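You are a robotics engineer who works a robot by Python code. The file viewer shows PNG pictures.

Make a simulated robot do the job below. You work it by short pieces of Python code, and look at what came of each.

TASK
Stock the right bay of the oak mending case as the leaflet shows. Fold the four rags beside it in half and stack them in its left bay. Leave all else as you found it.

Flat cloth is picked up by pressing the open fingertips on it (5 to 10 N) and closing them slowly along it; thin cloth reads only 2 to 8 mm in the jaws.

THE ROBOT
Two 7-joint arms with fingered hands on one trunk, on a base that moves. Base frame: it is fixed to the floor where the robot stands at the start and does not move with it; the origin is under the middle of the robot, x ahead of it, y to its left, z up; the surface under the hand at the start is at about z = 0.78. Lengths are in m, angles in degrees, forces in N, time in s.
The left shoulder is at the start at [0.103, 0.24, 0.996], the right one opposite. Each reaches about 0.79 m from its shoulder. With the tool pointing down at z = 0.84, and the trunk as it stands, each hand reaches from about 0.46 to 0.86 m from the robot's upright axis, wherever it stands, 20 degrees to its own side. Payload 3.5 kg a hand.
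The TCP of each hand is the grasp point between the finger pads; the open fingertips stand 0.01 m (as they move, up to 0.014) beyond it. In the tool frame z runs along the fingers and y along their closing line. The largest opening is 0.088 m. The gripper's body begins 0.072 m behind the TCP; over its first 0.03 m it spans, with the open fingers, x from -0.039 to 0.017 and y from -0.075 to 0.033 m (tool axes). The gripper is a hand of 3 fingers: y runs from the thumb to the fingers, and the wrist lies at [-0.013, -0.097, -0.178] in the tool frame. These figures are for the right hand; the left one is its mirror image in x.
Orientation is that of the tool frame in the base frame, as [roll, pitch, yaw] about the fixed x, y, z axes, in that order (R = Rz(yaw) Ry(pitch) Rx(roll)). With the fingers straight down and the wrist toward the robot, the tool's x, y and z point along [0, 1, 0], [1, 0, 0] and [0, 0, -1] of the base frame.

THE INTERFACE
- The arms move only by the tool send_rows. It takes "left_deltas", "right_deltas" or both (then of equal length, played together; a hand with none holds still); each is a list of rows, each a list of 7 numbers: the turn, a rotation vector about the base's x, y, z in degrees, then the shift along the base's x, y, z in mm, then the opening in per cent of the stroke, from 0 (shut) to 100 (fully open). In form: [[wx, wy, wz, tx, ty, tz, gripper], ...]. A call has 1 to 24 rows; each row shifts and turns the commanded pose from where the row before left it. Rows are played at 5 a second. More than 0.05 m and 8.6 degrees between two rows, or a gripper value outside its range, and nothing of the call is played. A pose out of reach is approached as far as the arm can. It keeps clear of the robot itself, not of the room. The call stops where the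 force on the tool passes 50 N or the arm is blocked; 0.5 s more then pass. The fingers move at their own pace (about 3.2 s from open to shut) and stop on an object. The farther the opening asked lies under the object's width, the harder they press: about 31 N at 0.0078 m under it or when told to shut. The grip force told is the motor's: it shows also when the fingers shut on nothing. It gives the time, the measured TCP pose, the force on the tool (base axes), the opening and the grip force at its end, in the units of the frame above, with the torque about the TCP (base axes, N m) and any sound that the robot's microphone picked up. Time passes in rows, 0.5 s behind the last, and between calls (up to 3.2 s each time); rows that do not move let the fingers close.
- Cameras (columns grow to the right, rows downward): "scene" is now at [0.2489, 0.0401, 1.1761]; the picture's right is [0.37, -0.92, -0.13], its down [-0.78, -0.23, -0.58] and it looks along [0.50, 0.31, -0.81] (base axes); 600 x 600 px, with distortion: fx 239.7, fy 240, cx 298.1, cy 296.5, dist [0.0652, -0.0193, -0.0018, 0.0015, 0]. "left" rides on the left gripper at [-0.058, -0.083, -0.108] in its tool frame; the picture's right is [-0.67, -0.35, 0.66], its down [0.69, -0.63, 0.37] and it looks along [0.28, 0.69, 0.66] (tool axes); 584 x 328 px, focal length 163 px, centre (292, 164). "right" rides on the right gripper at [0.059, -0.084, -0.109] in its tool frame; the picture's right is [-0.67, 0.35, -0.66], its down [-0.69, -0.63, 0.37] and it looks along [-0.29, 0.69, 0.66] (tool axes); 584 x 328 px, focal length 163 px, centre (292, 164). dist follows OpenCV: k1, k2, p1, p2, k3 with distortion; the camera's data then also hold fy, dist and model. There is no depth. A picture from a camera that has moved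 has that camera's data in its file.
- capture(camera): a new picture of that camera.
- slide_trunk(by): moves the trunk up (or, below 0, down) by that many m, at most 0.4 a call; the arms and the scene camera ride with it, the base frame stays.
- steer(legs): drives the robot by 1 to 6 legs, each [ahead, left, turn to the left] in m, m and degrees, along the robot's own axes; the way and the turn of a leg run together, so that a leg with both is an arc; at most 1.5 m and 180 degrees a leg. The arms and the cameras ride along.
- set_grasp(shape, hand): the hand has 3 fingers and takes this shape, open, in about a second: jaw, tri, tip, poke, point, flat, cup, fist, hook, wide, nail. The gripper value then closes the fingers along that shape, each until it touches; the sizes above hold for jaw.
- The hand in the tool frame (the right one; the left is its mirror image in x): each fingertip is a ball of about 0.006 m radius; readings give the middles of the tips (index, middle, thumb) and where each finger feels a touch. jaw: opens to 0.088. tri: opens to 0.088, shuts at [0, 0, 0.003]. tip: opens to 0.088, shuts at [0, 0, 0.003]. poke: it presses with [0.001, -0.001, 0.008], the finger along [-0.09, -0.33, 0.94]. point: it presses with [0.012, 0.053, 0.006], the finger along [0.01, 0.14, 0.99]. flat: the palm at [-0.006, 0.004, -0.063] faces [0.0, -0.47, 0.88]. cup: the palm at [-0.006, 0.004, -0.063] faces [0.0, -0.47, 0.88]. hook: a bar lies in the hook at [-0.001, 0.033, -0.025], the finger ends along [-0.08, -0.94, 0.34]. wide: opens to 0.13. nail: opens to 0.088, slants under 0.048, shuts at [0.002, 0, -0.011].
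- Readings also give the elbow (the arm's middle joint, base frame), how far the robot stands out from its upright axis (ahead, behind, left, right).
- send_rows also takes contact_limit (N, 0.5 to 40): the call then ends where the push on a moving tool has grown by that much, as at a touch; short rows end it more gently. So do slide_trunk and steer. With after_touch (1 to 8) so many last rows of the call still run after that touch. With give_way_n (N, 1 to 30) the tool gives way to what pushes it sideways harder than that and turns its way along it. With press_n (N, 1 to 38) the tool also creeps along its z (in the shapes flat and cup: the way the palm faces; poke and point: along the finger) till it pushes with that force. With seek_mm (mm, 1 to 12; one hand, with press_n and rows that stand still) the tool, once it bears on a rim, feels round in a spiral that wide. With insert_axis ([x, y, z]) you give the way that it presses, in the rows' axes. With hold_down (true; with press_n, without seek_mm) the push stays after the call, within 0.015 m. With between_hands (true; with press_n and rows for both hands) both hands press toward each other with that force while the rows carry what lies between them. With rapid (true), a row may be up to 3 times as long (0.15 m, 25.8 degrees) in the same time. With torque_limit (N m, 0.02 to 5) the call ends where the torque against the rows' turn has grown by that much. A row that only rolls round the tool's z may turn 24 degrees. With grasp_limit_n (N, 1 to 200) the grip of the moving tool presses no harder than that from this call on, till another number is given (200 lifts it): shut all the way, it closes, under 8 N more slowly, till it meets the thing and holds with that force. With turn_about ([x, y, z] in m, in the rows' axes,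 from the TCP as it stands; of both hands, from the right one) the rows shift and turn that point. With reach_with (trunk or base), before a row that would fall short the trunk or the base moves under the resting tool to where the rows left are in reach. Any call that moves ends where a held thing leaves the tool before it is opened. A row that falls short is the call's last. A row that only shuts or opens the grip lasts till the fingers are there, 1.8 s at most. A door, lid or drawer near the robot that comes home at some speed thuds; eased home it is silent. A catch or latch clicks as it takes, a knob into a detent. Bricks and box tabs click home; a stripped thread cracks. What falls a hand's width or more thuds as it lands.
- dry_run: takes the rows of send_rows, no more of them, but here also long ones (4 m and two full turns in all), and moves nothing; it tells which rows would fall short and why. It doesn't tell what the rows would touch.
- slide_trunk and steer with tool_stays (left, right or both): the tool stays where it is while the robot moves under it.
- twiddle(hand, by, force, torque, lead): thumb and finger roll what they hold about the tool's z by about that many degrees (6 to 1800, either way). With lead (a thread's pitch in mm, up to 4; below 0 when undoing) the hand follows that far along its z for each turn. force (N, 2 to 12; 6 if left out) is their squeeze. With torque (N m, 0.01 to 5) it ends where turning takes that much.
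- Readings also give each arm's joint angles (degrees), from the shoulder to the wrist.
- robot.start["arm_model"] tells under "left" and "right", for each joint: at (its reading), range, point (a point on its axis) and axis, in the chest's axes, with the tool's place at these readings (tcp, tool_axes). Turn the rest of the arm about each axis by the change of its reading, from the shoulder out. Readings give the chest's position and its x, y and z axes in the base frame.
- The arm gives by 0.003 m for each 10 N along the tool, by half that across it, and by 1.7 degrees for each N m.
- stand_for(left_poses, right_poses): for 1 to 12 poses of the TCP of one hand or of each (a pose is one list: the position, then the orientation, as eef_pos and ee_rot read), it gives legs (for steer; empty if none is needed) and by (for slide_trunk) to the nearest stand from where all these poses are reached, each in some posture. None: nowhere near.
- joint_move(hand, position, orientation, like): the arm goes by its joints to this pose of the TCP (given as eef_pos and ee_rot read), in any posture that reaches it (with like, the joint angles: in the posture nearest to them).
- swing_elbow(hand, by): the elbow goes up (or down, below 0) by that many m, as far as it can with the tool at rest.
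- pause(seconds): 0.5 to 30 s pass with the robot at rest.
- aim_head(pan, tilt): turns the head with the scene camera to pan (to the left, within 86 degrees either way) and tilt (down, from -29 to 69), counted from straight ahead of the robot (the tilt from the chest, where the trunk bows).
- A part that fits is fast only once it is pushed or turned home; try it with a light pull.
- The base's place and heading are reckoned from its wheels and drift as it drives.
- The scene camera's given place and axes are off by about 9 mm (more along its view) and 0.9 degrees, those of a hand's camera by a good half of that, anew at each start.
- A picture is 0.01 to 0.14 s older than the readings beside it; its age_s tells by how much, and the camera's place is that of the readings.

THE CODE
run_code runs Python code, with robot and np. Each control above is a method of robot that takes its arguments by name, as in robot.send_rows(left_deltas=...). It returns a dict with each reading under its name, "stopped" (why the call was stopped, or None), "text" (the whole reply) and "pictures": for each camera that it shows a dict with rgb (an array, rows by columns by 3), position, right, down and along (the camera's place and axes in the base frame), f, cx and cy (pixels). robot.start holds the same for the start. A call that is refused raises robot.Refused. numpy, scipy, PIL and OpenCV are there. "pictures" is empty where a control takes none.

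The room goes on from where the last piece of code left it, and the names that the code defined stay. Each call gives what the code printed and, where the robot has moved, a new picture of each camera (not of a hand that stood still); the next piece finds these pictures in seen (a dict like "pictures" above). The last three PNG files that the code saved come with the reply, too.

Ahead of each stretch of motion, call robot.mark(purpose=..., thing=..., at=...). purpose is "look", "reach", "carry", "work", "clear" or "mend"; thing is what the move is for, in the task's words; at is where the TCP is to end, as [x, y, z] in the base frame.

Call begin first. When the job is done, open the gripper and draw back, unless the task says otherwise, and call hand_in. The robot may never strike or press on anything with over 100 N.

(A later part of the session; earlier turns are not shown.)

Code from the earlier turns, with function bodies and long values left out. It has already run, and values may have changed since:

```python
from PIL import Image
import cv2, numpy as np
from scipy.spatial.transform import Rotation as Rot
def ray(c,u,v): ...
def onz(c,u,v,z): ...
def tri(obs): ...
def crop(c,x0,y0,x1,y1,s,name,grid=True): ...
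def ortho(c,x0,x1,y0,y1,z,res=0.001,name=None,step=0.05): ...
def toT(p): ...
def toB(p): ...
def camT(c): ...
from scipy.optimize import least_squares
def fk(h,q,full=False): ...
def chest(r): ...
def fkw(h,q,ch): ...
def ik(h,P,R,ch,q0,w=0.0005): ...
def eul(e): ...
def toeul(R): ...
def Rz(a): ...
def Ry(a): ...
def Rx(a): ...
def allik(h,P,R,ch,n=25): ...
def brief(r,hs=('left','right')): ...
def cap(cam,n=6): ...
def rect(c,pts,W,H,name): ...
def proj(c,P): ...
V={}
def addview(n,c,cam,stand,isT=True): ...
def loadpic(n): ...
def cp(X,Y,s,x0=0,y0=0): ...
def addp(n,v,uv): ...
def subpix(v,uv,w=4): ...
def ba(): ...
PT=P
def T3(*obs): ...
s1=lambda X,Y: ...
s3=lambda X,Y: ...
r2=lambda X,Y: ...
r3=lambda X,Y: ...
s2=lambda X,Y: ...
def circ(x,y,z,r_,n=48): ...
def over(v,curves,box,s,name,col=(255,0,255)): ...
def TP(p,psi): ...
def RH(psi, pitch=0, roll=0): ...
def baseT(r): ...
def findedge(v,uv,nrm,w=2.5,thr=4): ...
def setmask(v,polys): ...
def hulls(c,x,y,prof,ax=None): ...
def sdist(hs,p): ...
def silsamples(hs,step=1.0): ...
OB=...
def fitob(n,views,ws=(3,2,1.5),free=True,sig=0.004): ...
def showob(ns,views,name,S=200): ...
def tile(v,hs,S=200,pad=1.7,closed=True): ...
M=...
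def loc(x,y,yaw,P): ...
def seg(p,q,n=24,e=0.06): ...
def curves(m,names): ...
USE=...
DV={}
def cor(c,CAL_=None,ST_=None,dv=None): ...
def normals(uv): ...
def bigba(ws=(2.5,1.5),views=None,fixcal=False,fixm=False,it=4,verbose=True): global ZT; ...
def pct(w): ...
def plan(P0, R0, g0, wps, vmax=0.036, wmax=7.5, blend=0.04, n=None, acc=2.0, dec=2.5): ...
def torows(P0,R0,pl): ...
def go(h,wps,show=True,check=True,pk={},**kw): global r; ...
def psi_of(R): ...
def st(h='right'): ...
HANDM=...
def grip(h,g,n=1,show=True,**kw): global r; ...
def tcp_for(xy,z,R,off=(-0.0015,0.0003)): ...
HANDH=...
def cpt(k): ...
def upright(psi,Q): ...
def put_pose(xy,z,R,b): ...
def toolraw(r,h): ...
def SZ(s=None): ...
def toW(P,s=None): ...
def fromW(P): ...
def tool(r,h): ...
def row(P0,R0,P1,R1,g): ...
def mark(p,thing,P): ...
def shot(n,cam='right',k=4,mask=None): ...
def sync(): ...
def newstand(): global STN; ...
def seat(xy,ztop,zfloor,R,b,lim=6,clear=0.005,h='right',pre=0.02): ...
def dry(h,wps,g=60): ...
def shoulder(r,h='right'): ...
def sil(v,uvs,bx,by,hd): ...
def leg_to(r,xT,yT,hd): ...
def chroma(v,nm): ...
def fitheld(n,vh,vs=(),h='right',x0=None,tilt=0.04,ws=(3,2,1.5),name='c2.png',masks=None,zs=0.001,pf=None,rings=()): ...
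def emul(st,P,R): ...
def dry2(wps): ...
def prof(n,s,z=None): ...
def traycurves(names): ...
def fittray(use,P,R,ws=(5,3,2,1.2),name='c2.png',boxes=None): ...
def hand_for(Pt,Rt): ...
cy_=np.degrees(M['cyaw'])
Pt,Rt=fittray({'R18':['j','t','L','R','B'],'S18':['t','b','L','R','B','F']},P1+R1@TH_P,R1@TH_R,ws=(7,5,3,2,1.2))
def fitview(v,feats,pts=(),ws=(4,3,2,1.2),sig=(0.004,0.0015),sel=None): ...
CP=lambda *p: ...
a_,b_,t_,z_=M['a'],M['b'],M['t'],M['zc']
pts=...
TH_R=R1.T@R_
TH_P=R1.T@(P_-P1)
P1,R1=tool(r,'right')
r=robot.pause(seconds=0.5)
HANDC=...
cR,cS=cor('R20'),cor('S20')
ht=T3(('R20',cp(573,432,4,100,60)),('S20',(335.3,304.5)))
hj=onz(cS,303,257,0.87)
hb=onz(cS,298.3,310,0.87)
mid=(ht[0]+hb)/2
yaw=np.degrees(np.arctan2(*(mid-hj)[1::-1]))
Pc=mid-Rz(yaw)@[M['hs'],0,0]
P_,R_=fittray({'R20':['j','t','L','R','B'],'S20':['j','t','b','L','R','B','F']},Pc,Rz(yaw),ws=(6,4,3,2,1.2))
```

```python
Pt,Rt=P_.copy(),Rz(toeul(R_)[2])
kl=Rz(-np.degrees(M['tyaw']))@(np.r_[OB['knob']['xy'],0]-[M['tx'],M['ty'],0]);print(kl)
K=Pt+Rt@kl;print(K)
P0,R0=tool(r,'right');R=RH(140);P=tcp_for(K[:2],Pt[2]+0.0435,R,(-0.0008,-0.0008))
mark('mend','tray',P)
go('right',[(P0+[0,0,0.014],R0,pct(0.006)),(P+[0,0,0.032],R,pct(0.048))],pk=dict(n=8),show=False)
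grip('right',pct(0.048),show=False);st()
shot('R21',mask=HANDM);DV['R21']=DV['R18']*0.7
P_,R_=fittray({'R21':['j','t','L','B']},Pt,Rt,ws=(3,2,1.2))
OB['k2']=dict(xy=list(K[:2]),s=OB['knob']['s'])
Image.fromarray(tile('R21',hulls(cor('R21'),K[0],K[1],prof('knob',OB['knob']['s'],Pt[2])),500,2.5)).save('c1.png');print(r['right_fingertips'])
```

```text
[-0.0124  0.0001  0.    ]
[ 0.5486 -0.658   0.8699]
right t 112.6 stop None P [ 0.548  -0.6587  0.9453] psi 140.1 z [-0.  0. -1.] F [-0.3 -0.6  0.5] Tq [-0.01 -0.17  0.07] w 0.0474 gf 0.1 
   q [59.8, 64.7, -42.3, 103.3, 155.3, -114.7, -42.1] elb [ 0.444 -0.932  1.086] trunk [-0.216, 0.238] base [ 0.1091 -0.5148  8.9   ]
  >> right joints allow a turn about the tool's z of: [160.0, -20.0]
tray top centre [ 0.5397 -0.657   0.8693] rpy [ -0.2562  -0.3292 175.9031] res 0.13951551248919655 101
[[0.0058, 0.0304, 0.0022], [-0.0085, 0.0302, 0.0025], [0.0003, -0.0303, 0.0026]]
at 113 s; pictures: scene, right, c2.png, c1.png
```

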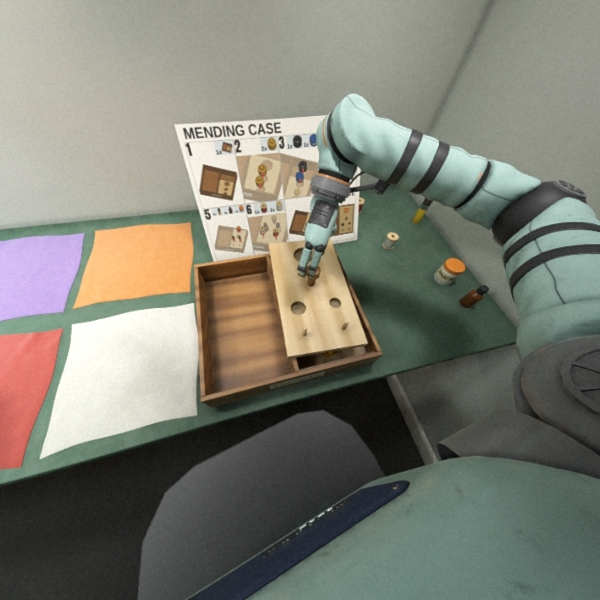

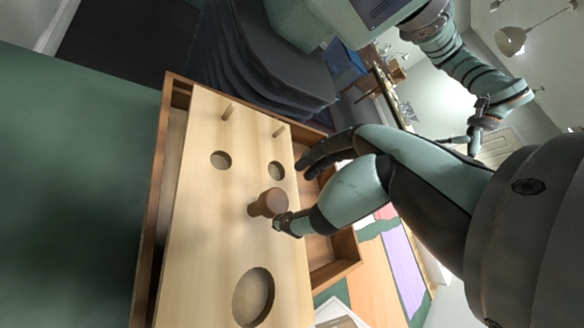

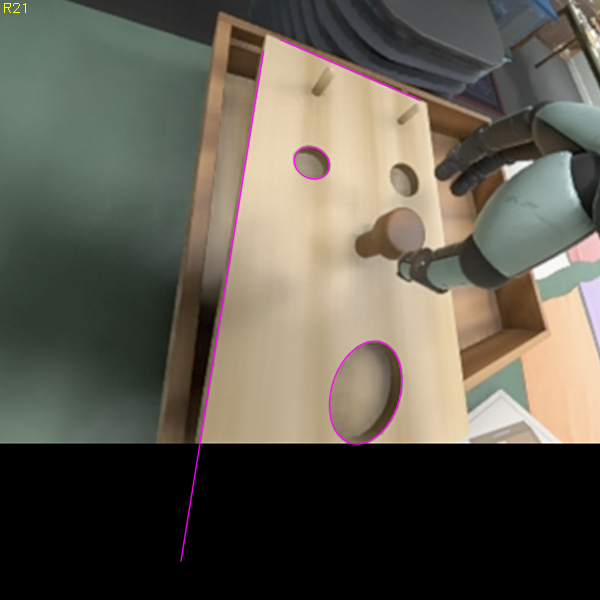

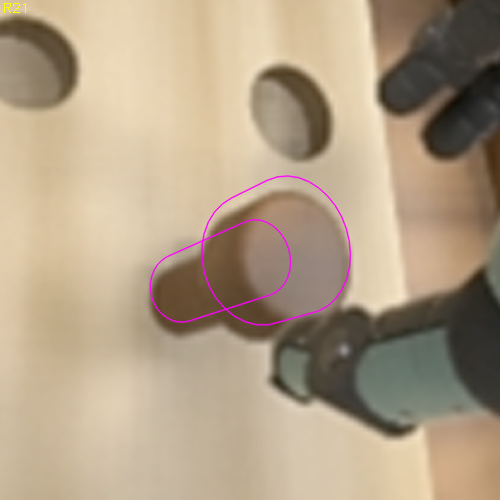

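```python
shot('S21','scene')
fitview('R21',['Ro','Ri','Fo'],[(CP(-a_-t_,-b_-t_,z_),subpix('R21',(166,70.5),3))],ws=(2,1.5,1.2))
P_,R_=fittray({'R21':['j','t','b','L','R','B'],'S21':['t','b','L','R','B','F']},P_,R_,ws=(3,2,1.2))
Pt,Rt=P_.copy(),Rz(toeul(R_)[2]);K=Pt+Rt@kl;print(K)
Image.fromarray(np.hstack([tile(v,hulls(cor(v),K[0],K[1],prof('knob',OB['knob']['s'],Pt[2])),500,2.5) for v in('R21','S21')])).save('c3.png')
over('R21',list(curves(M,['Ro','Ri','Fo','Fi','Bo','Bi']).values()),(100,60,420,328),4,'c1.png');
```

```text
R21 dv [-0.3426 -0.0073  0.1096] [-0.1539  0.9727 -1.3902] res 0.1862197506112331
tray top centre [ 0.5393 -0.6574  0.8686] rpy [  0.4819  -0.389  175.911 ] res 0.2085409959616165 262
[ 0.5516 -0.6584  0.8686]
at 113 s; pictures: c2.png, c3.png, c1.png
```

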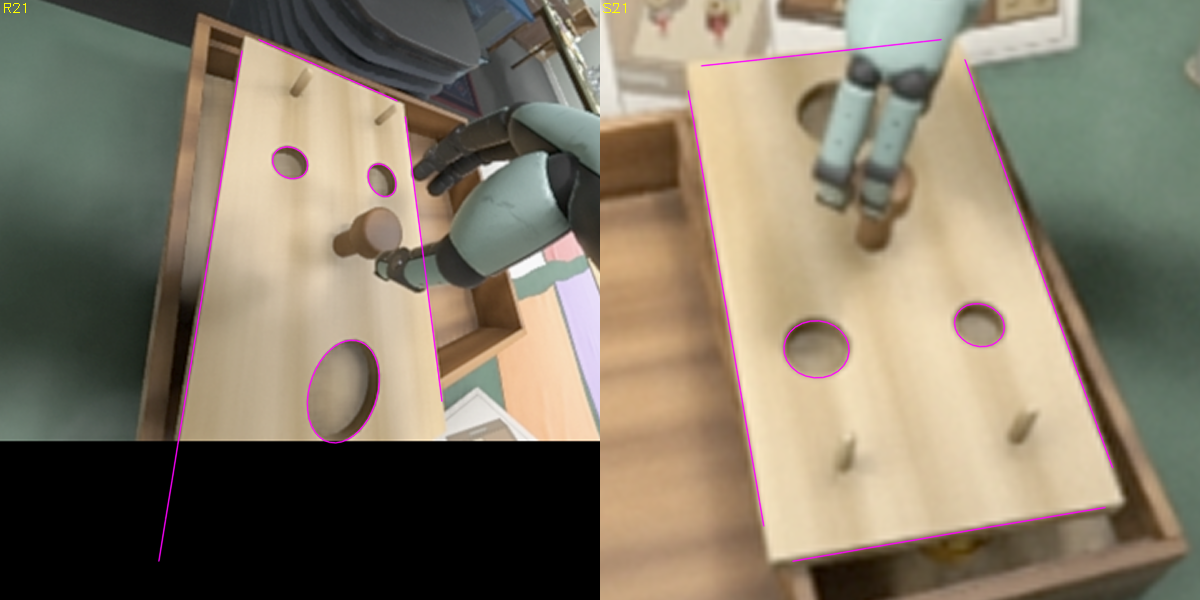

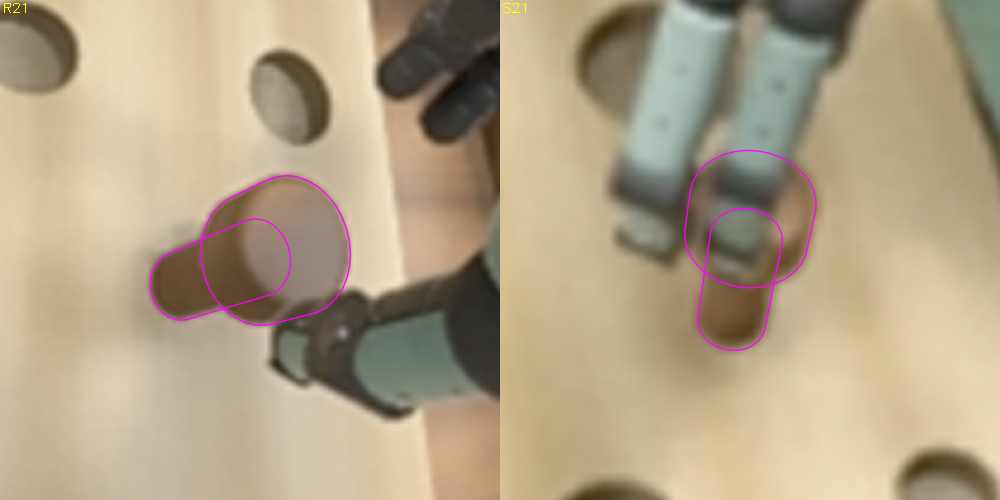

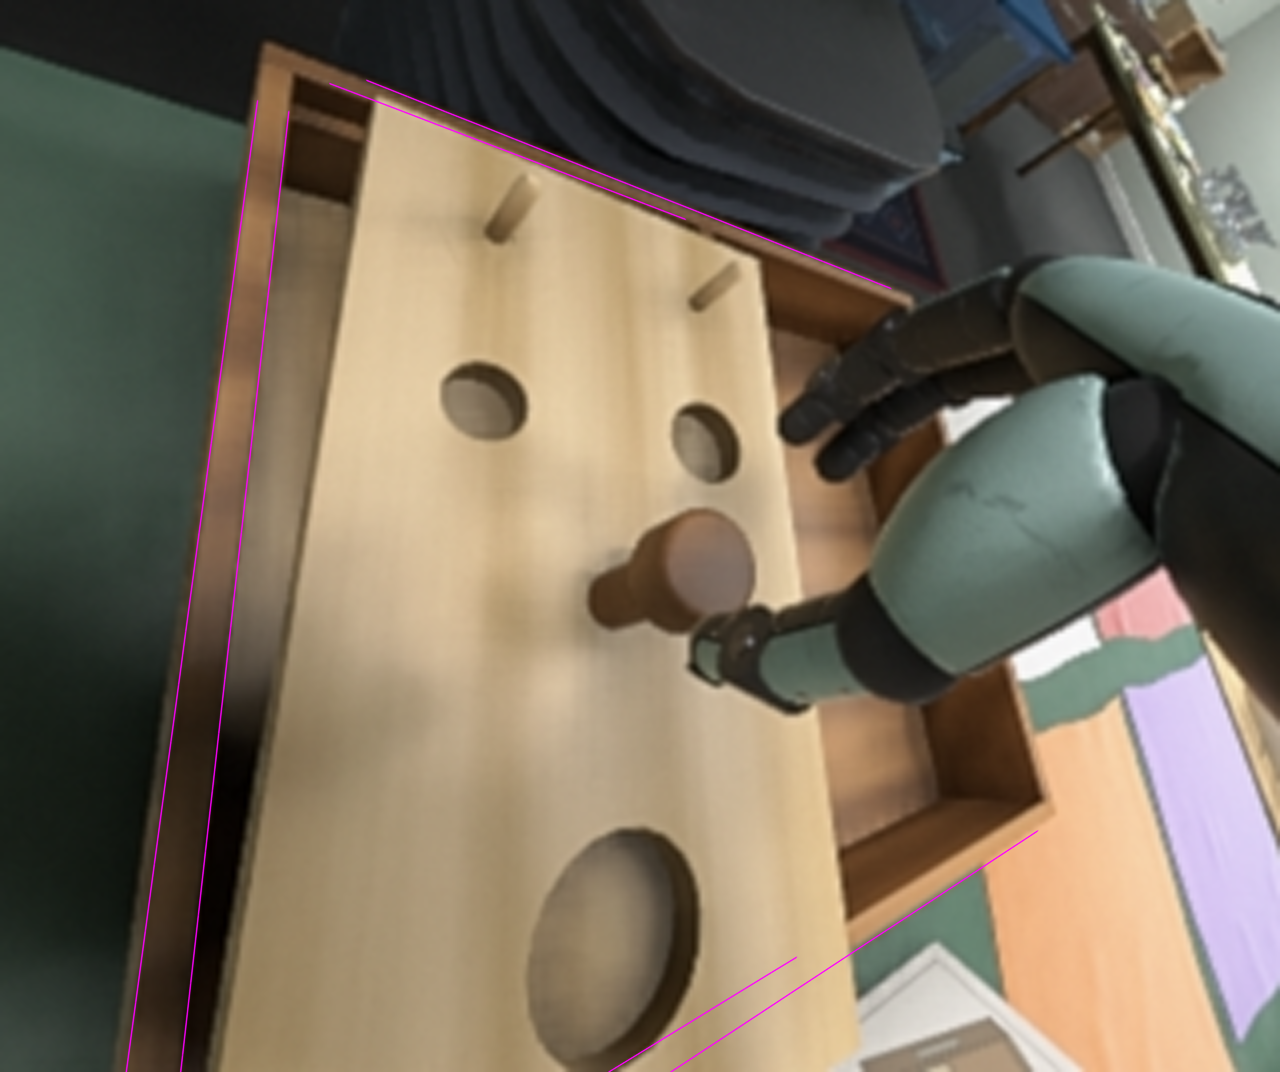

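```python
def shift(a,b,box):
    x0,y0,x1,y1=box;A=cv2.cvtColor(V[a]['rgb'],cv2.COLOR_RGB2GRAY).astype(np.float32);B=cv2.cvtColor(V[b]['rgb'],cv2.COLOR_RGB2GRAY).astype(np.float32)
    W=np.float32([[1,0,x0],[0,1,y0]]);cc,W=cv2.findTransformECC(A[y0:y1,x0:x1].copy(),B,W,cv2.MOTION_TRANSLATION,(3,100,1e-6),None,3);return (W[:,2]-[x0,y0]).round(2),round(cc,3)
for nm,box in dict(caseBL=(185,255,215,285),caseFL=(192,385,225,412),caseFR=(368,340,392,368),rag=(170,295,193,312),leaf=(165,115,200,145)).items(): print(nm,shift('S16','S21',box))
DV['R21']=DV['R18']*0.5
fitview('R21',['Ro','Ri','Fo','Bo'],[],ws=(3,2,1.5,1.2),sel=lambda n,u,A:(A[:,1]>-0.57) if n=='Bo' else np.ones(len(u),bool))
P_,R_=fittray({'R21':['j','t','b','L','R','B'],'S21':['t','b','L','R','B','F']},P_,R_,ws=(3,2,1.2))
over('R21',list(curves(M,['Ro','Ri','Fo','Fi','Bo','Bi']).values()),(100,60,420,328),4,'c1.png');
```

```text
caseBL (array([ 0. , -0.3]), 0.999)
caseFL (array([0.1 , 0.43]), 0.999)
caseFR (array([1.07, 0.25]), 0.893)
rag (array([-0.63, -0.09]), 1.0)
leaf (array([-0.07, -1.11]), 0.997)
R21 dv [-0.2791 -0.0441  0.0921] [ 0.1016  0.7273 -1.0577] res 0.16810613150258663
tray top centre [ 0.5395 -0.6574  0.8688] rpy [  0.2299  -0.2043 175.8575] res 0.18514425756246564 264
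at 113 s; pictures: c2.png, c1.png
```

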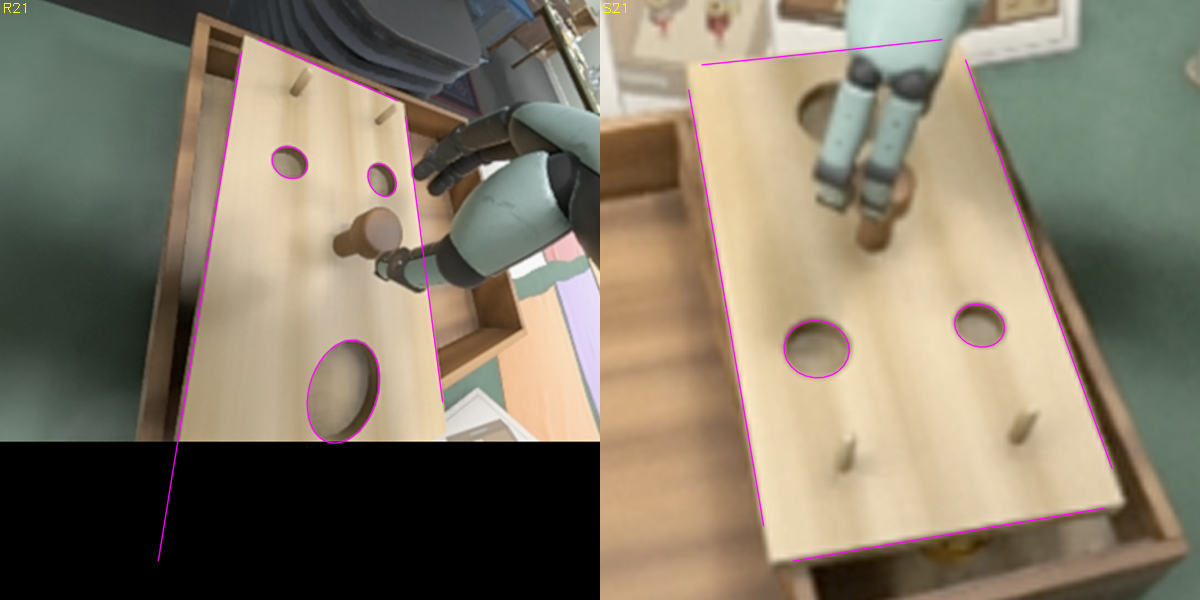

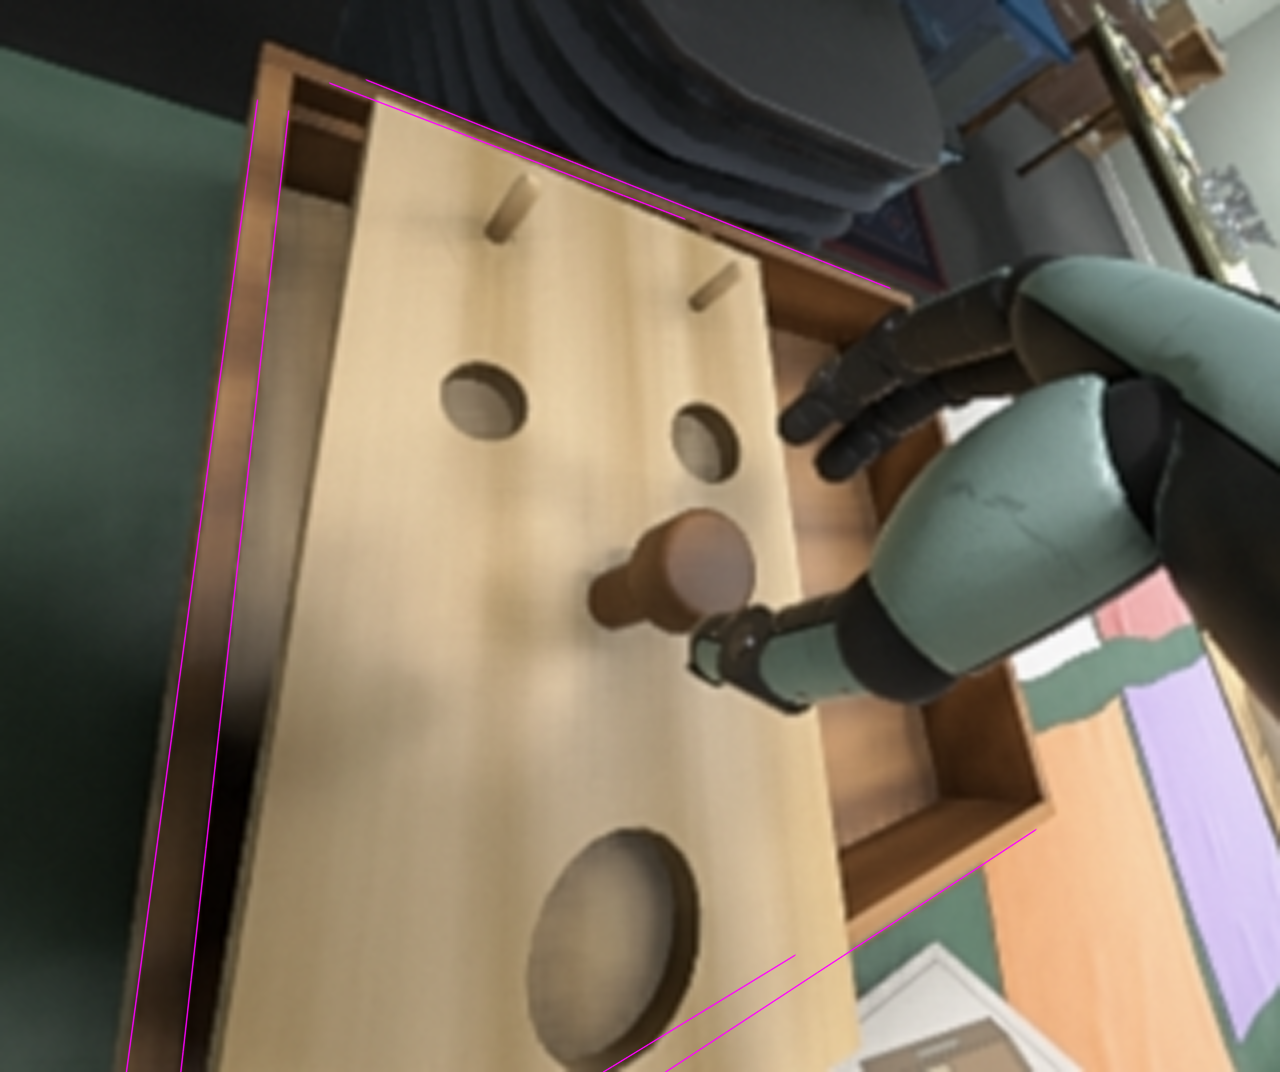

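```python
def traypoly(v,P,R,m=0.001):
    A=np.array([[sx*(M['ta']+m),sy*(M['tb']+m),z] for sx in(-1,1) for sy in(-1,1) for z in(0,-0.018)]);A=np.concatenate([seg(a,b,8,0) for a in A for b in A])@R.T+P
    c=cor(v);A=A[(A-c['position'])@c['along']>0.02];u=np.clip(proj(c,A),-500,1200);return cv2.convexHull(np.float32(u))[:,0]
for nm in('cBL','cFL','cFR','oFR','lTL'): print(nm,(proj(cor('S21',dv=np.zeros(6)),PT[nm])-proj(cor('S16',dv=np.zeros(6)),PT[nm]))[0].round(2))
for v,src,hm in(('R21c','R21',HANDM),('S21c','S21',[])):
    V[v]=dict(V[src]);DV[v]=np.zeros(6);setmask(v,hm+[traypoly(src,P_,R_,0.003)])
USE['R21c']='Ro Ri Fo Bo'.split();USE['S21c']='Fo Bo Ro Ri'.split()
addp('cBL','R21c',subpix('R21',cp(1054,813,4,100,60),3));addp('cFR','R21c',subpix('R21',(166,70.5),3))
for n in('lTR','lTL','wBR','wFR','wFL','wBL','oFR','oBR','lBR'):
    addp(n,'S21c',subpix('S21',tuple(proj(cor('S21'),PT[n])[0]),3))
bigba((2.5,1.5));sync()
DV['R21']=DV['R21c'];DV['S21']=DV['S21c']
P_,R_=fittray({'R21':['j','t','b','L','R','B'],'S21':['t','b','L','R','B','F']},P_,R_,ws=(2,1.2))
over('R21',list(curves(M,['Ro','Ri','Fo','Fi','Bo','Bi']).values()),(100,60,420,328),4,'c1.png');
```

```text
cBL [-0.   -0.27]
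cFL [0.15 0.44]
cFR [0.73 0.28]
oFR [-0.04 -0.2 ]
lTL [-0.11 -1.13]
{'S0': (22, 0.1), 'R0': (28, 0.15), 'S1': (271, 0.25), 'S2': (34, 0.09), 'R2': (103, 0.28), 'R1': (32, 0.16), 'S3': (464, 0.09), 'R3': (355, 0.13), 'L3': (26, 0.11), 'S4': (402, 0.1), 'R5': (106, 0.11), 'S5': (427, 0.1), 'R6': (98, 0.16), 'R7': (161, 0.13), 'R8': (179, 0.11), 'S8': (352, 0.09), 'R10': (161, 0.15), 'R11': (18, 0.07), 'S11': (363, 0.09), 'R13': (93, 0.16), 'R15': (81, 0.1), 'R16': (163, 0.11), 'S16': (246, 0.09), 'R21c': (78, 0.21), 'S21c': (74, 0.11)}
scene [-0.2594 -0.764  -0.2101] [-1.9296 -3.8055 18.8677 -0.0555] sd [0.446  0.6204 0.8465]
right [-0.5571  0.2423  0.4596] [-6.2203  2.4324  1.6731  1.4434] sd [0.5867 0.3991 0.6475]
left [-0.04   -0.3405 -0.1291] [ -2.1709   0.6462 -10.9975  -0.6368] sd [1.3269 1.2927 1.505 ]
stands {0: array([ 0.0034, -0.0053, -0.0072]), 1: array([-0., -0., -0.]), 2: array([0.0004, 0.0002, 0.0005]), 3: array([-0.0004,  0.0003,  0.0097]), 4: array([-0.0011,  0.0003,  0.0057])}
ZT 0.7802 {'cx': 0.5208, 'cy': -0.6656, 'cyaw': -0.0037, 'a': 0.1439, 'b': 0.0802, 't': 0.0077, 'zc': 0.8516, 'zp': 0.8, 's1': -0.0998, 's2': -0.0418, 's3': 0.0251, 's4': 0.0997, 'r1': 0.0198, 'r3': 0.0266, 'rp': 0.011, 'zpeg': 0.817, 'tx': 0.506, 'ty': -0.9078, 'tyaw': 0.0012, 'ta': 0.143, 'tb': 0.0787, 'tz': 0.7979, 'hj': -0.0954, 'rj': 0.0239, 'hs': 0.0446, 'hy': 0.04, 'rt': 0.012, 'rb': 0.0154, 'kx': -0.01, 'kz': 0.847, 'kr': 0.015, 'ux': 0.52, 'uy': -0.666, 'uyaw': 3.1416, 'uz': 0.85} sd {'cx': np.float64(0.35), 'cy': np.float64(0.32), 'zp': np.float64(0.96)}
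dv {'R16': [0.1, -0.0, 0.1], 'S16': [-0.1, 0.0, 0.1], 'R21c': [0.0, 0.0, -1.0], 'S21c': [-0.0, 0.0, 0.1]}
tray top centre [ 0.5396 -0.6573  0.8689] rpy [  0.1181  -0.2364 175.8524] res 0.19252235757023667 265
at 113 s; pictures: c2.png, c1.png
```

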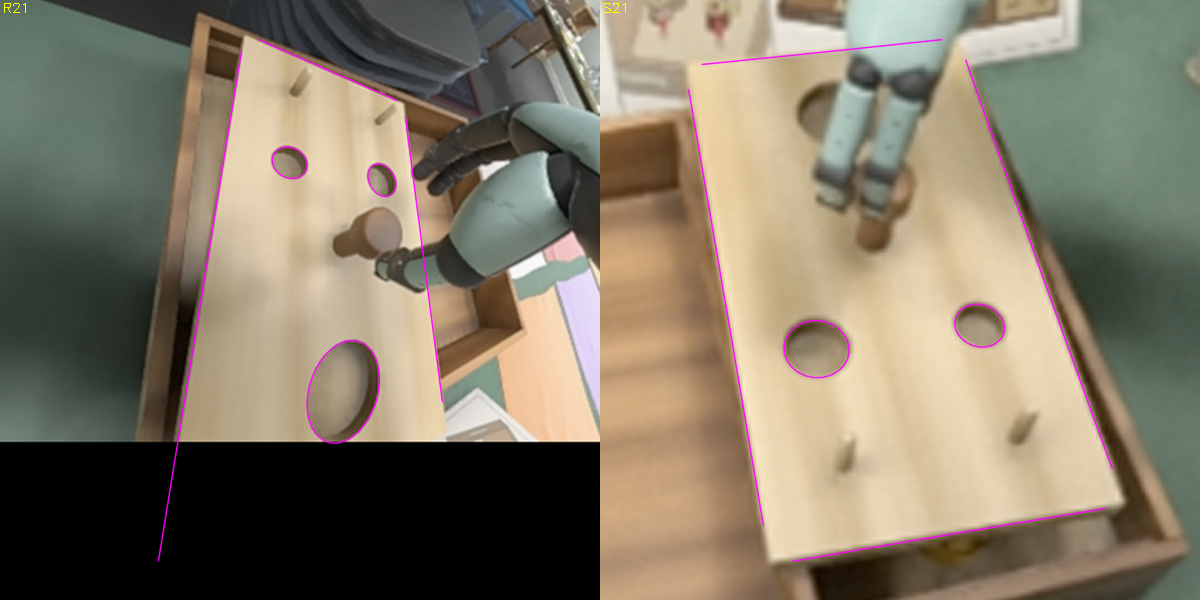

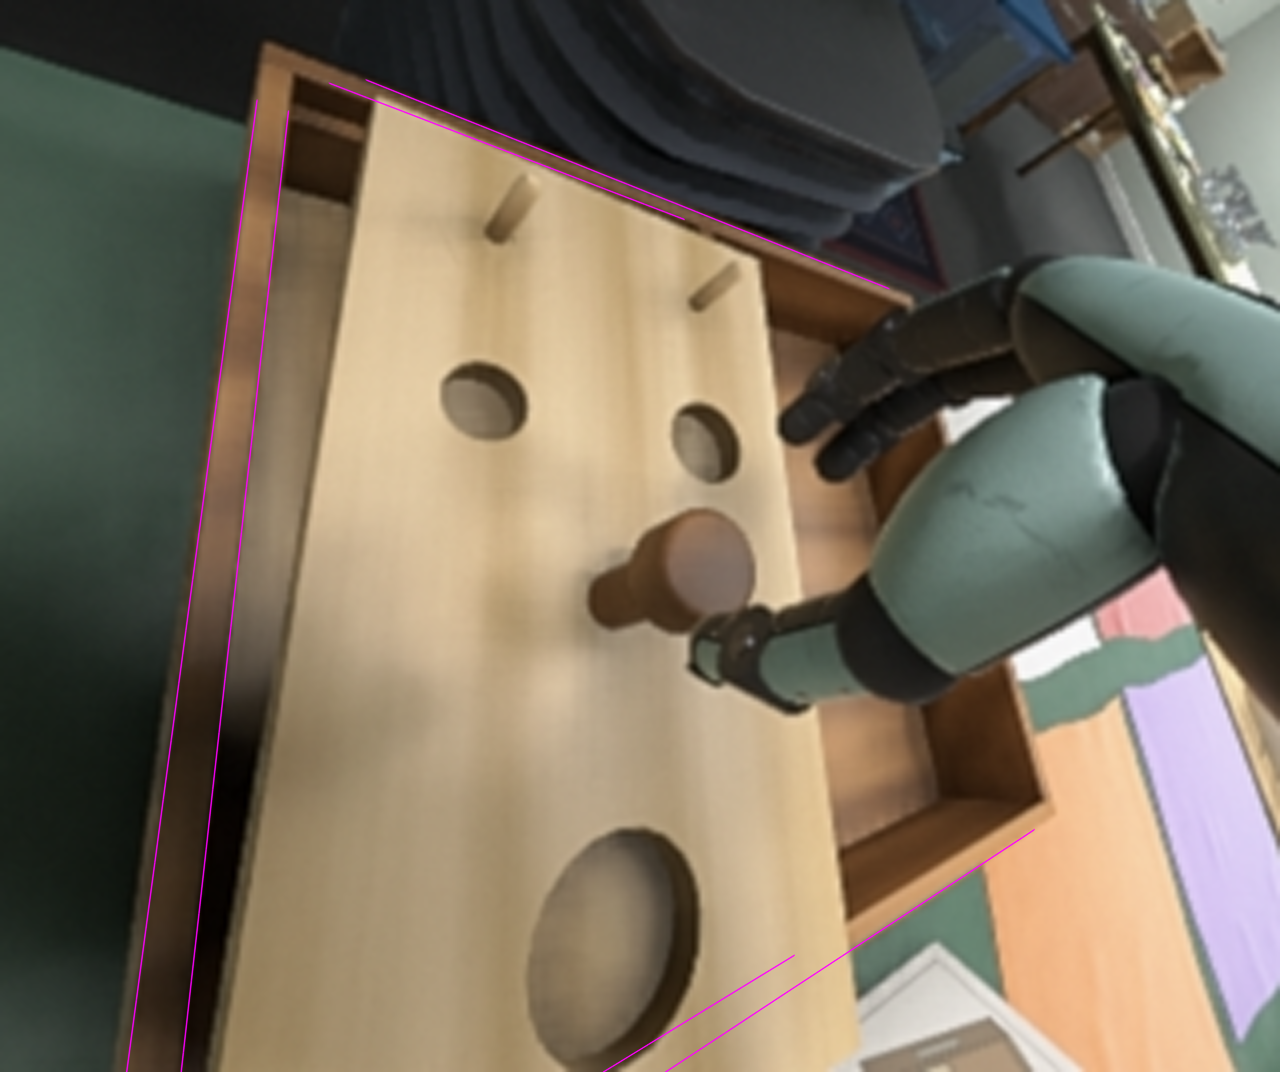

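```python
Pt,Rt=P_.copy(),Rz(toeul(R_)[2]);K=Pt+Rt@kl
R=RH(140);P=tcp_for(K[:2],Pt[2]+0.0445,R,(-0.0008,-0.0008))
go('right',[(P+[0,0,0.018],R,None),(P,R,None)],pk=dict(vmax=0.015),show=False)
grip('right',0,n=1,grasp_limit_n=17)
assert 'right_touch' in r and len(r['right_touch'])>=2
P0,R0=tool(r,'right');cy_=np.degrees(M['cyaw'])
Rs=Rt@Ry(3.2);Kw=np.r_[K[:2],P0[2]-0.003];Ps=Kw+Rs@Rt.T@(Pt-Kw)-[0,0,0.001]
TH_R=R0.T@Rs;TH_P=R0.T@(Ps-P0)
mark('mend','tray',hand_for([M['cx'],M['cy'],0.857],Rz(180+cy_))[0])
go('right',[hand_for(Pt+[0,0,0.009],Rt),hand_for([M['cx'],M['cy'],0.879],Rz(180+cy_))],pk=dict(n=7));print(r['right_fingertips'])
KM=[[(262,190),(295,170),(322,175),(322,205),(285,222),(262,215)]]
shot('R22',mask=HANDH+KM);shot('S22','scene');DV['R22']=DV['R21'].copy()
P1,R1=tool(r,'right')
P_,R_=fittray({'R22':['j','t','L','R','B'],'S22':['t','b','L','R','B','F']},P1+R1@TH_P,R1@TH_R,ws=(5,3,2,1.2))
print('aim',M['cx'],M['cy'],180+cy_)
```

```text
right t 115.6 stop None P [ 0.5504 -0.6584  0.9133] psi 140.1 z [-0.  0. -1.] F [-0.1 -0.3  1.6] Tq [0.04 0.12 0.02] w 0.0211 gf 12.0 
   q [56.3, 62.3, -42.4, 101.7, 150.6, -113.4, -45.2] elb [ 0.441 -0.929  1.066] trunk [-0.216, 0.238] base [ 0.1091 -0.5148  8.8   ]
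  >> right_touch: [[0.0035, 0.0135, 0.0044], [-0.0083, 0.0113, 0.0037], [-0.0002, -0.0157, 0.0022]]
  >> right joints allow a turn about the tool's z of: [160.0, -190.0]
   tips [[0.0055, 0.016, 0.0045], [-0.0094, 0.0143, 0.003], [-0.0011, -0.0197, 0.0022]]
right t 117.3 stop None P [ 0.5323 -0.6666  0.924 ] psi 143.9 z [-0.054  0.    -0.999] F [ 0.8  0.3 -3.4] Tq [-0.09 -0.07  0.13] w 0.0183 gf 17.2 
   q [57.3, 64.5, -43.9, 103.6, 156.9, -116.4, -45.1] elb [ 0.439 -0.935  1.076] trunk [-0.216, 0.238] base [ 0.1091 -0.5148  8.9   ]
  >> right_touch: [[0.0065, 0.013, 0.0038], [-0.0075, 0.0128, 0.0028], [0.0, -0.0158, 0.0028]]
  >> right joints allow a turn about the tool's z of: [170.0, -10.0]
[[0.0064, 0.0159, 0.0033], [-0.0094, 0.0143, 0.003], [-0.0005, -0.0191, 0.0021]]
tray top centre [ 0.5244 -0.6639  0.873 ] rpy [  -0.2572    1.3464 -179.8139] res 0.26382175380356854 184
aim 0.5207714077526584 -0.6655622730810657 179.79034524927692
at 117 s; pictures: scene, right, c2.png
```

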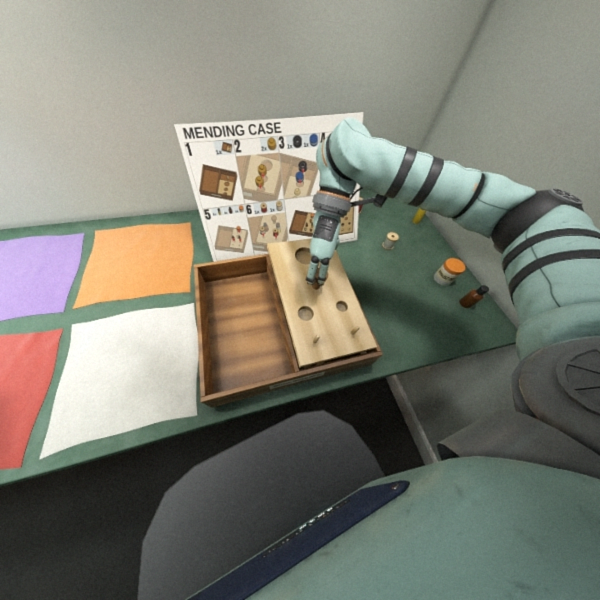

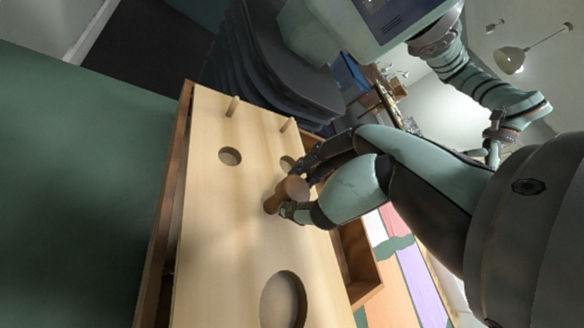

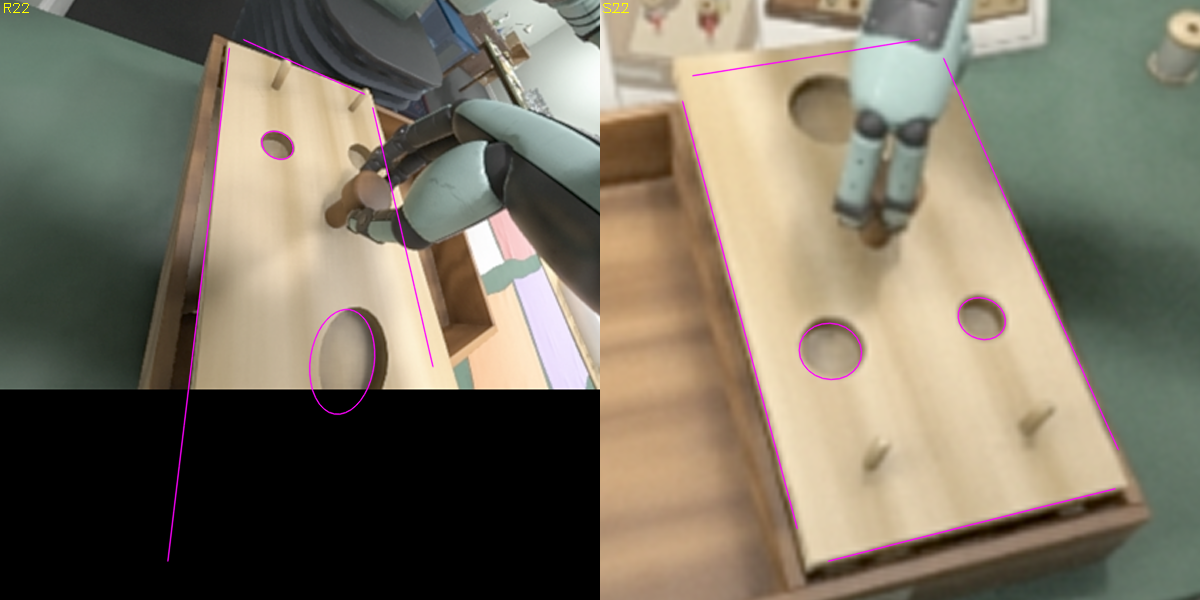

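```python
def initpose(obs,P,R):
    f=lambda x:np.concatenate([proj(cor(v),np.array(A)@(Rot.from_rotvec(x[3:]).as_matrix()@R).T+P+x[:3])[0]-uv for v,A,uv in obs])
    s=least_squares(f,np.zeros(6),x_scale=1e-3);x=s.x;print(np.abs(s.fun).max());return P+x[:3],Rot.from_rotvec(x[3:]).as_matrix()@R
A_,B_=M['ta'],M['tb']
obs=[('R22',[M['hs'],M['hy'],0],(230,156)),('R22',[A_,B_,0],(195,83.5)),('R22',[A_,-B_,0],(294,117)),('R22',[M['hj'],0,0],(283.5,298)),('S22',[M['hs'],M['hy'],0],(341,306)),('S22',[M['hs'],-M['hy'],0],(306,313)),('S22',[A_,B_,0],(375.5,347)),('S22',[A_,-B_,0],(299.5,366)),('S22',[-A_,-B_,0],(268,243))]
P_,R_=initpose(obs,P_,R_);print(P_,toeul(R_))
P_,R_=fittray({'R22':['j','t','L','R','B'],'S22':['t','b','L','R','B','F']},P_,R_,ws=(2.5,2,1.2))
print([(P_+R_@[sx*A_,sy*B_,-0.018]).round(4) for sx in(1,-1) for sy in(1,-1)])
```

```text
2.0149364127964873
[ 0.5213 -0.663   0.8768] [  -6.4937    3.8152 -179.198 ]
tray top centre [ 0.5235 -0.6635  0.878 ] rpy [  -4.0974    3.9846 -179.2503] res 0.22215474888577086 224
[array([ 0.3836, -0.7426,  0.8445]), array([ 0.3808, -0.5855,  0.8557]), array([ 0.6688, -0.7388,  0.8644]), array([ 0.666 , -0.5818,  0.8756])]
at 117 s; pictures: c2.png
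```

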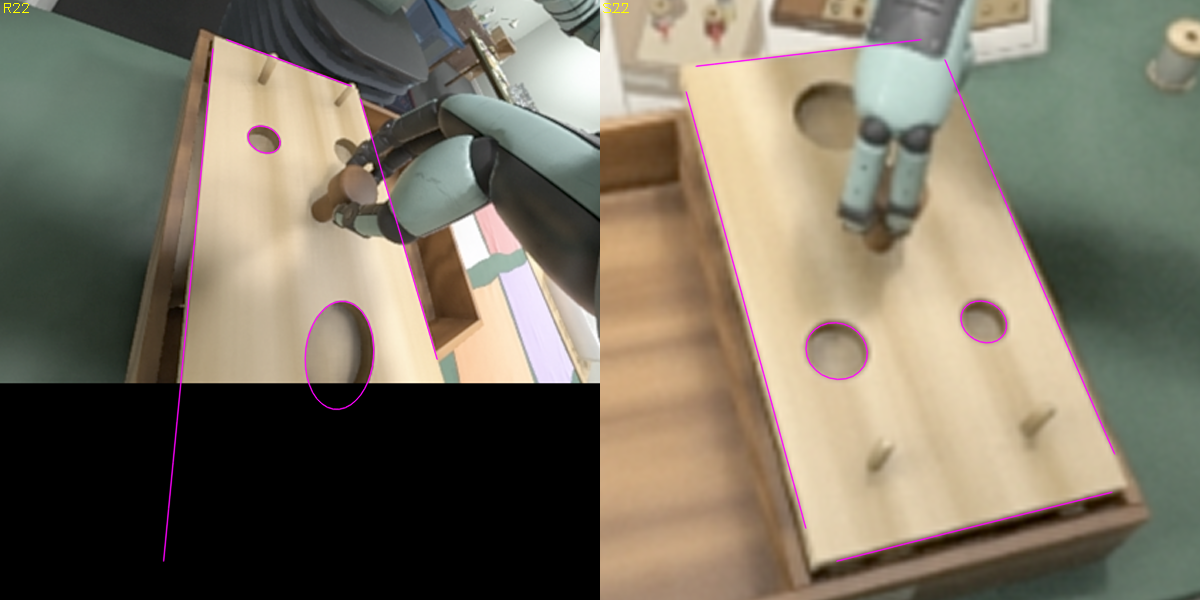

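```python
P1,R1=tool(r,'right');TH_R=R1.T@R_;TH_P=R1.T@(P_-P1)
h_=hand_for([M['cx'],M['cy'],0.874],Rz(180+cy_));print(h_[0],psi_of(h_[1]),h_[1][:,2])
go('right',[h_],pk=dict(n=4));print(r['right_fingertips'])
shot('R23',mask=HANDH+KM);shot('S23','scene');DV['R23']=DV['R21'].copy();DV['S23']=DV['S21'].copy()
P1,R1=tool(r,'right')
P_,R_=fittray({'R23':['j','t','L','R','B'],'S23':['t','b','L','R','B','F']},P1+R1@TH_P,R1@TH_R,ws=(4,3,2,2,1.2))
corners=lambda P_,R_:print([(Rz(-cy_)@(P_+R_@[sx*A_,sy*B_,-0.018]-[M['cx'],M['cy'],M['zc']])*1000).round(1) for sx in(1,-1) for sy in(1,-1)],M['a'],M['b'])
corners(P_,R_)
```

```text
[ 0.5327 -0.6656  0.9194] 142.5642822857824 [-0.1232 -0.0695 -0.9899]
right t 118.4 stop None P [ 0.5327 -0.6655  0.9199] psi 142.5 z [-0.127 -0.072 -0.989] F [ 2.2 -0.5 -2.7] Tq [0.03 0.05 0.02] w 0.0183 gf 17.0 
   q [60.9, 62.9, -48.9, 100.1, 159.9, -119.1, -40.6] elb [ 0.45  -0.924  1.08 ] trunk [-0.216, 0.238] base [ 0.1091 -0.5148  8.8   ]
  >> right_touch: [[0.0062, 0.0121, 0.0039], [-0.0083, 0.0116, 0.0024], [0.0, -0.0155, 0.0029]]
  >> right joints allow a turn about the tool's z of: [170.0, 0.0]
[[0.0064, 0.0159, 0.0033], [-0.0089, 0.0153, 0.0032], [-0.0003, -0.019, 0.0034]]
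tray top centre [ 0.521  -0.6652  0.8745] rpy [ -0.8036   0.2463 178.4827] res 0.21028565992782924 221
[array([-144.4,  -74.8,    3.2]), array([-140.9,   82.6,    5.4]), array([141.4, -81.4,   4.5]), array([145. ,  76. ,   6.7])] 0.14392785334156386 0.08022557634883672
at 118 s; pictures: scene, right, c2.png
```

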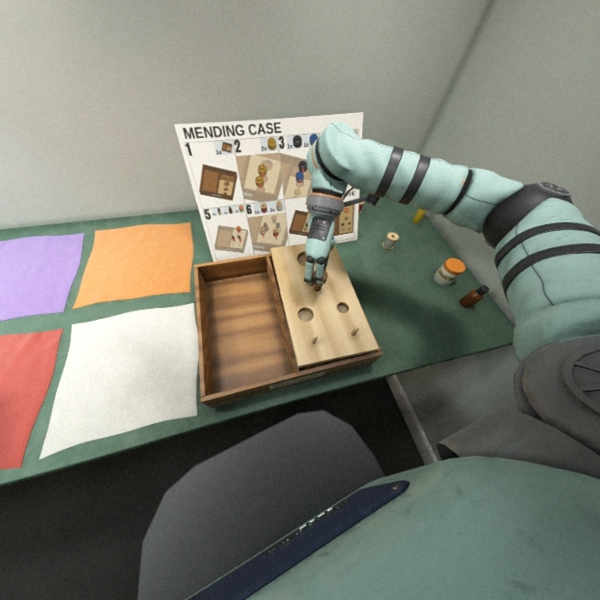

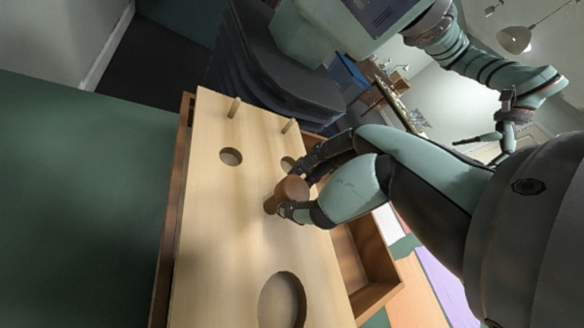

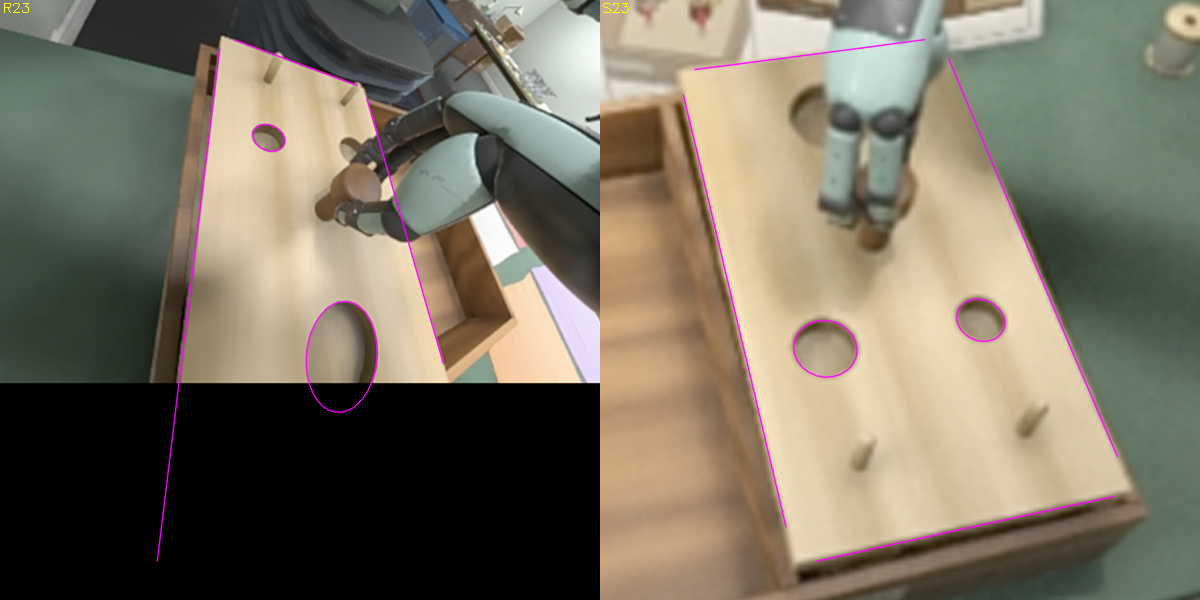

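```python
TH_R=R1.T@R_;TH_P=R1.T@(P_-P1)
go('right',[hand_for([M['cx'],M['cy'],0.8725],Rz(180+cy_))],pk=dict(n=2),show=False)
go('right',[hand_for([M['cx'],M['cy'],0.853],Rz(180+cy_))],pk=dict(vmax=0.005),contact_limit=9);print(r['right_fingertips'])
shot('R24',mask=HANDH+KM);shot('S24','scene');DV['R24']=DV['R21'].copy();DV['S24']=DV['S21'].copy()
P1,R1=tool(r,'right');print('expected',P1+R1@TH_P)
P_,R_=fittray({'R24':['j','t','L','R','B'],'S24':['t','b','L','R','B','F']},P1+R1@TH_P,R1@TH_R,ws=(4,3,2,2,1.2))
corners(P_,R_)
```

```text
right t 120.3 stop stopped in row 4 (right hand): the force on the tool changed by as much as was asked; the commanded pose now lies on the row's line, as far along as the tool got P [ 0.533  -0.6646  0.9141] psi 143.9 z [-0.127 -0.084 -0.988] F [ 0.4  0.4 -0.3] Tq [-0.08 -0.22 -0.01] w 0.0186 gf 17.1 
   q [61.3, 62.0, -49.9, 99.3, 159.7, -120.2, -41.0] elb [ 0.453 -0.919  1.078] trunk [-0.216, 0.238] base [ 0.1091 -0.5148  8.9   ]
  >> right_touch: [[0.0032, 0.0136, 0.0035], [-0.0067, 0.011, 0.0039], [0.0006, -0.0151, 0.0029]]
  >> right joints allow a turn about the tool's z of: [170.0, 0.0]
  >> stopped in row 4 (right hand): the force on the tool changed by as much as was asked; the commanded pose now lies on the row's line, as far along as the tool got
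[[0.0052, 0.0167, 0.0042], [-0.0087, 0.0134, 0.0026], [0.0004, -0.0205, 0.0026]]
expected [ 0.5211 -0.665   0.8688]
tray top centre [ 0.5215 -0.6644  0.8691] rpy [ -0.1586  -0.3136 174.294 ] res 0.20712854698021735 221
[array([-149.2,  -63.4,    0.1]), array([-134.1,   93.3,    0.6]), array([135.4, -90.8,  -1.4]), array([150.5,  65.9,  -1. ])] 0.14392785334156386 0.08022557634883672
at 120 s; pictures: scene, right, c2.png
```

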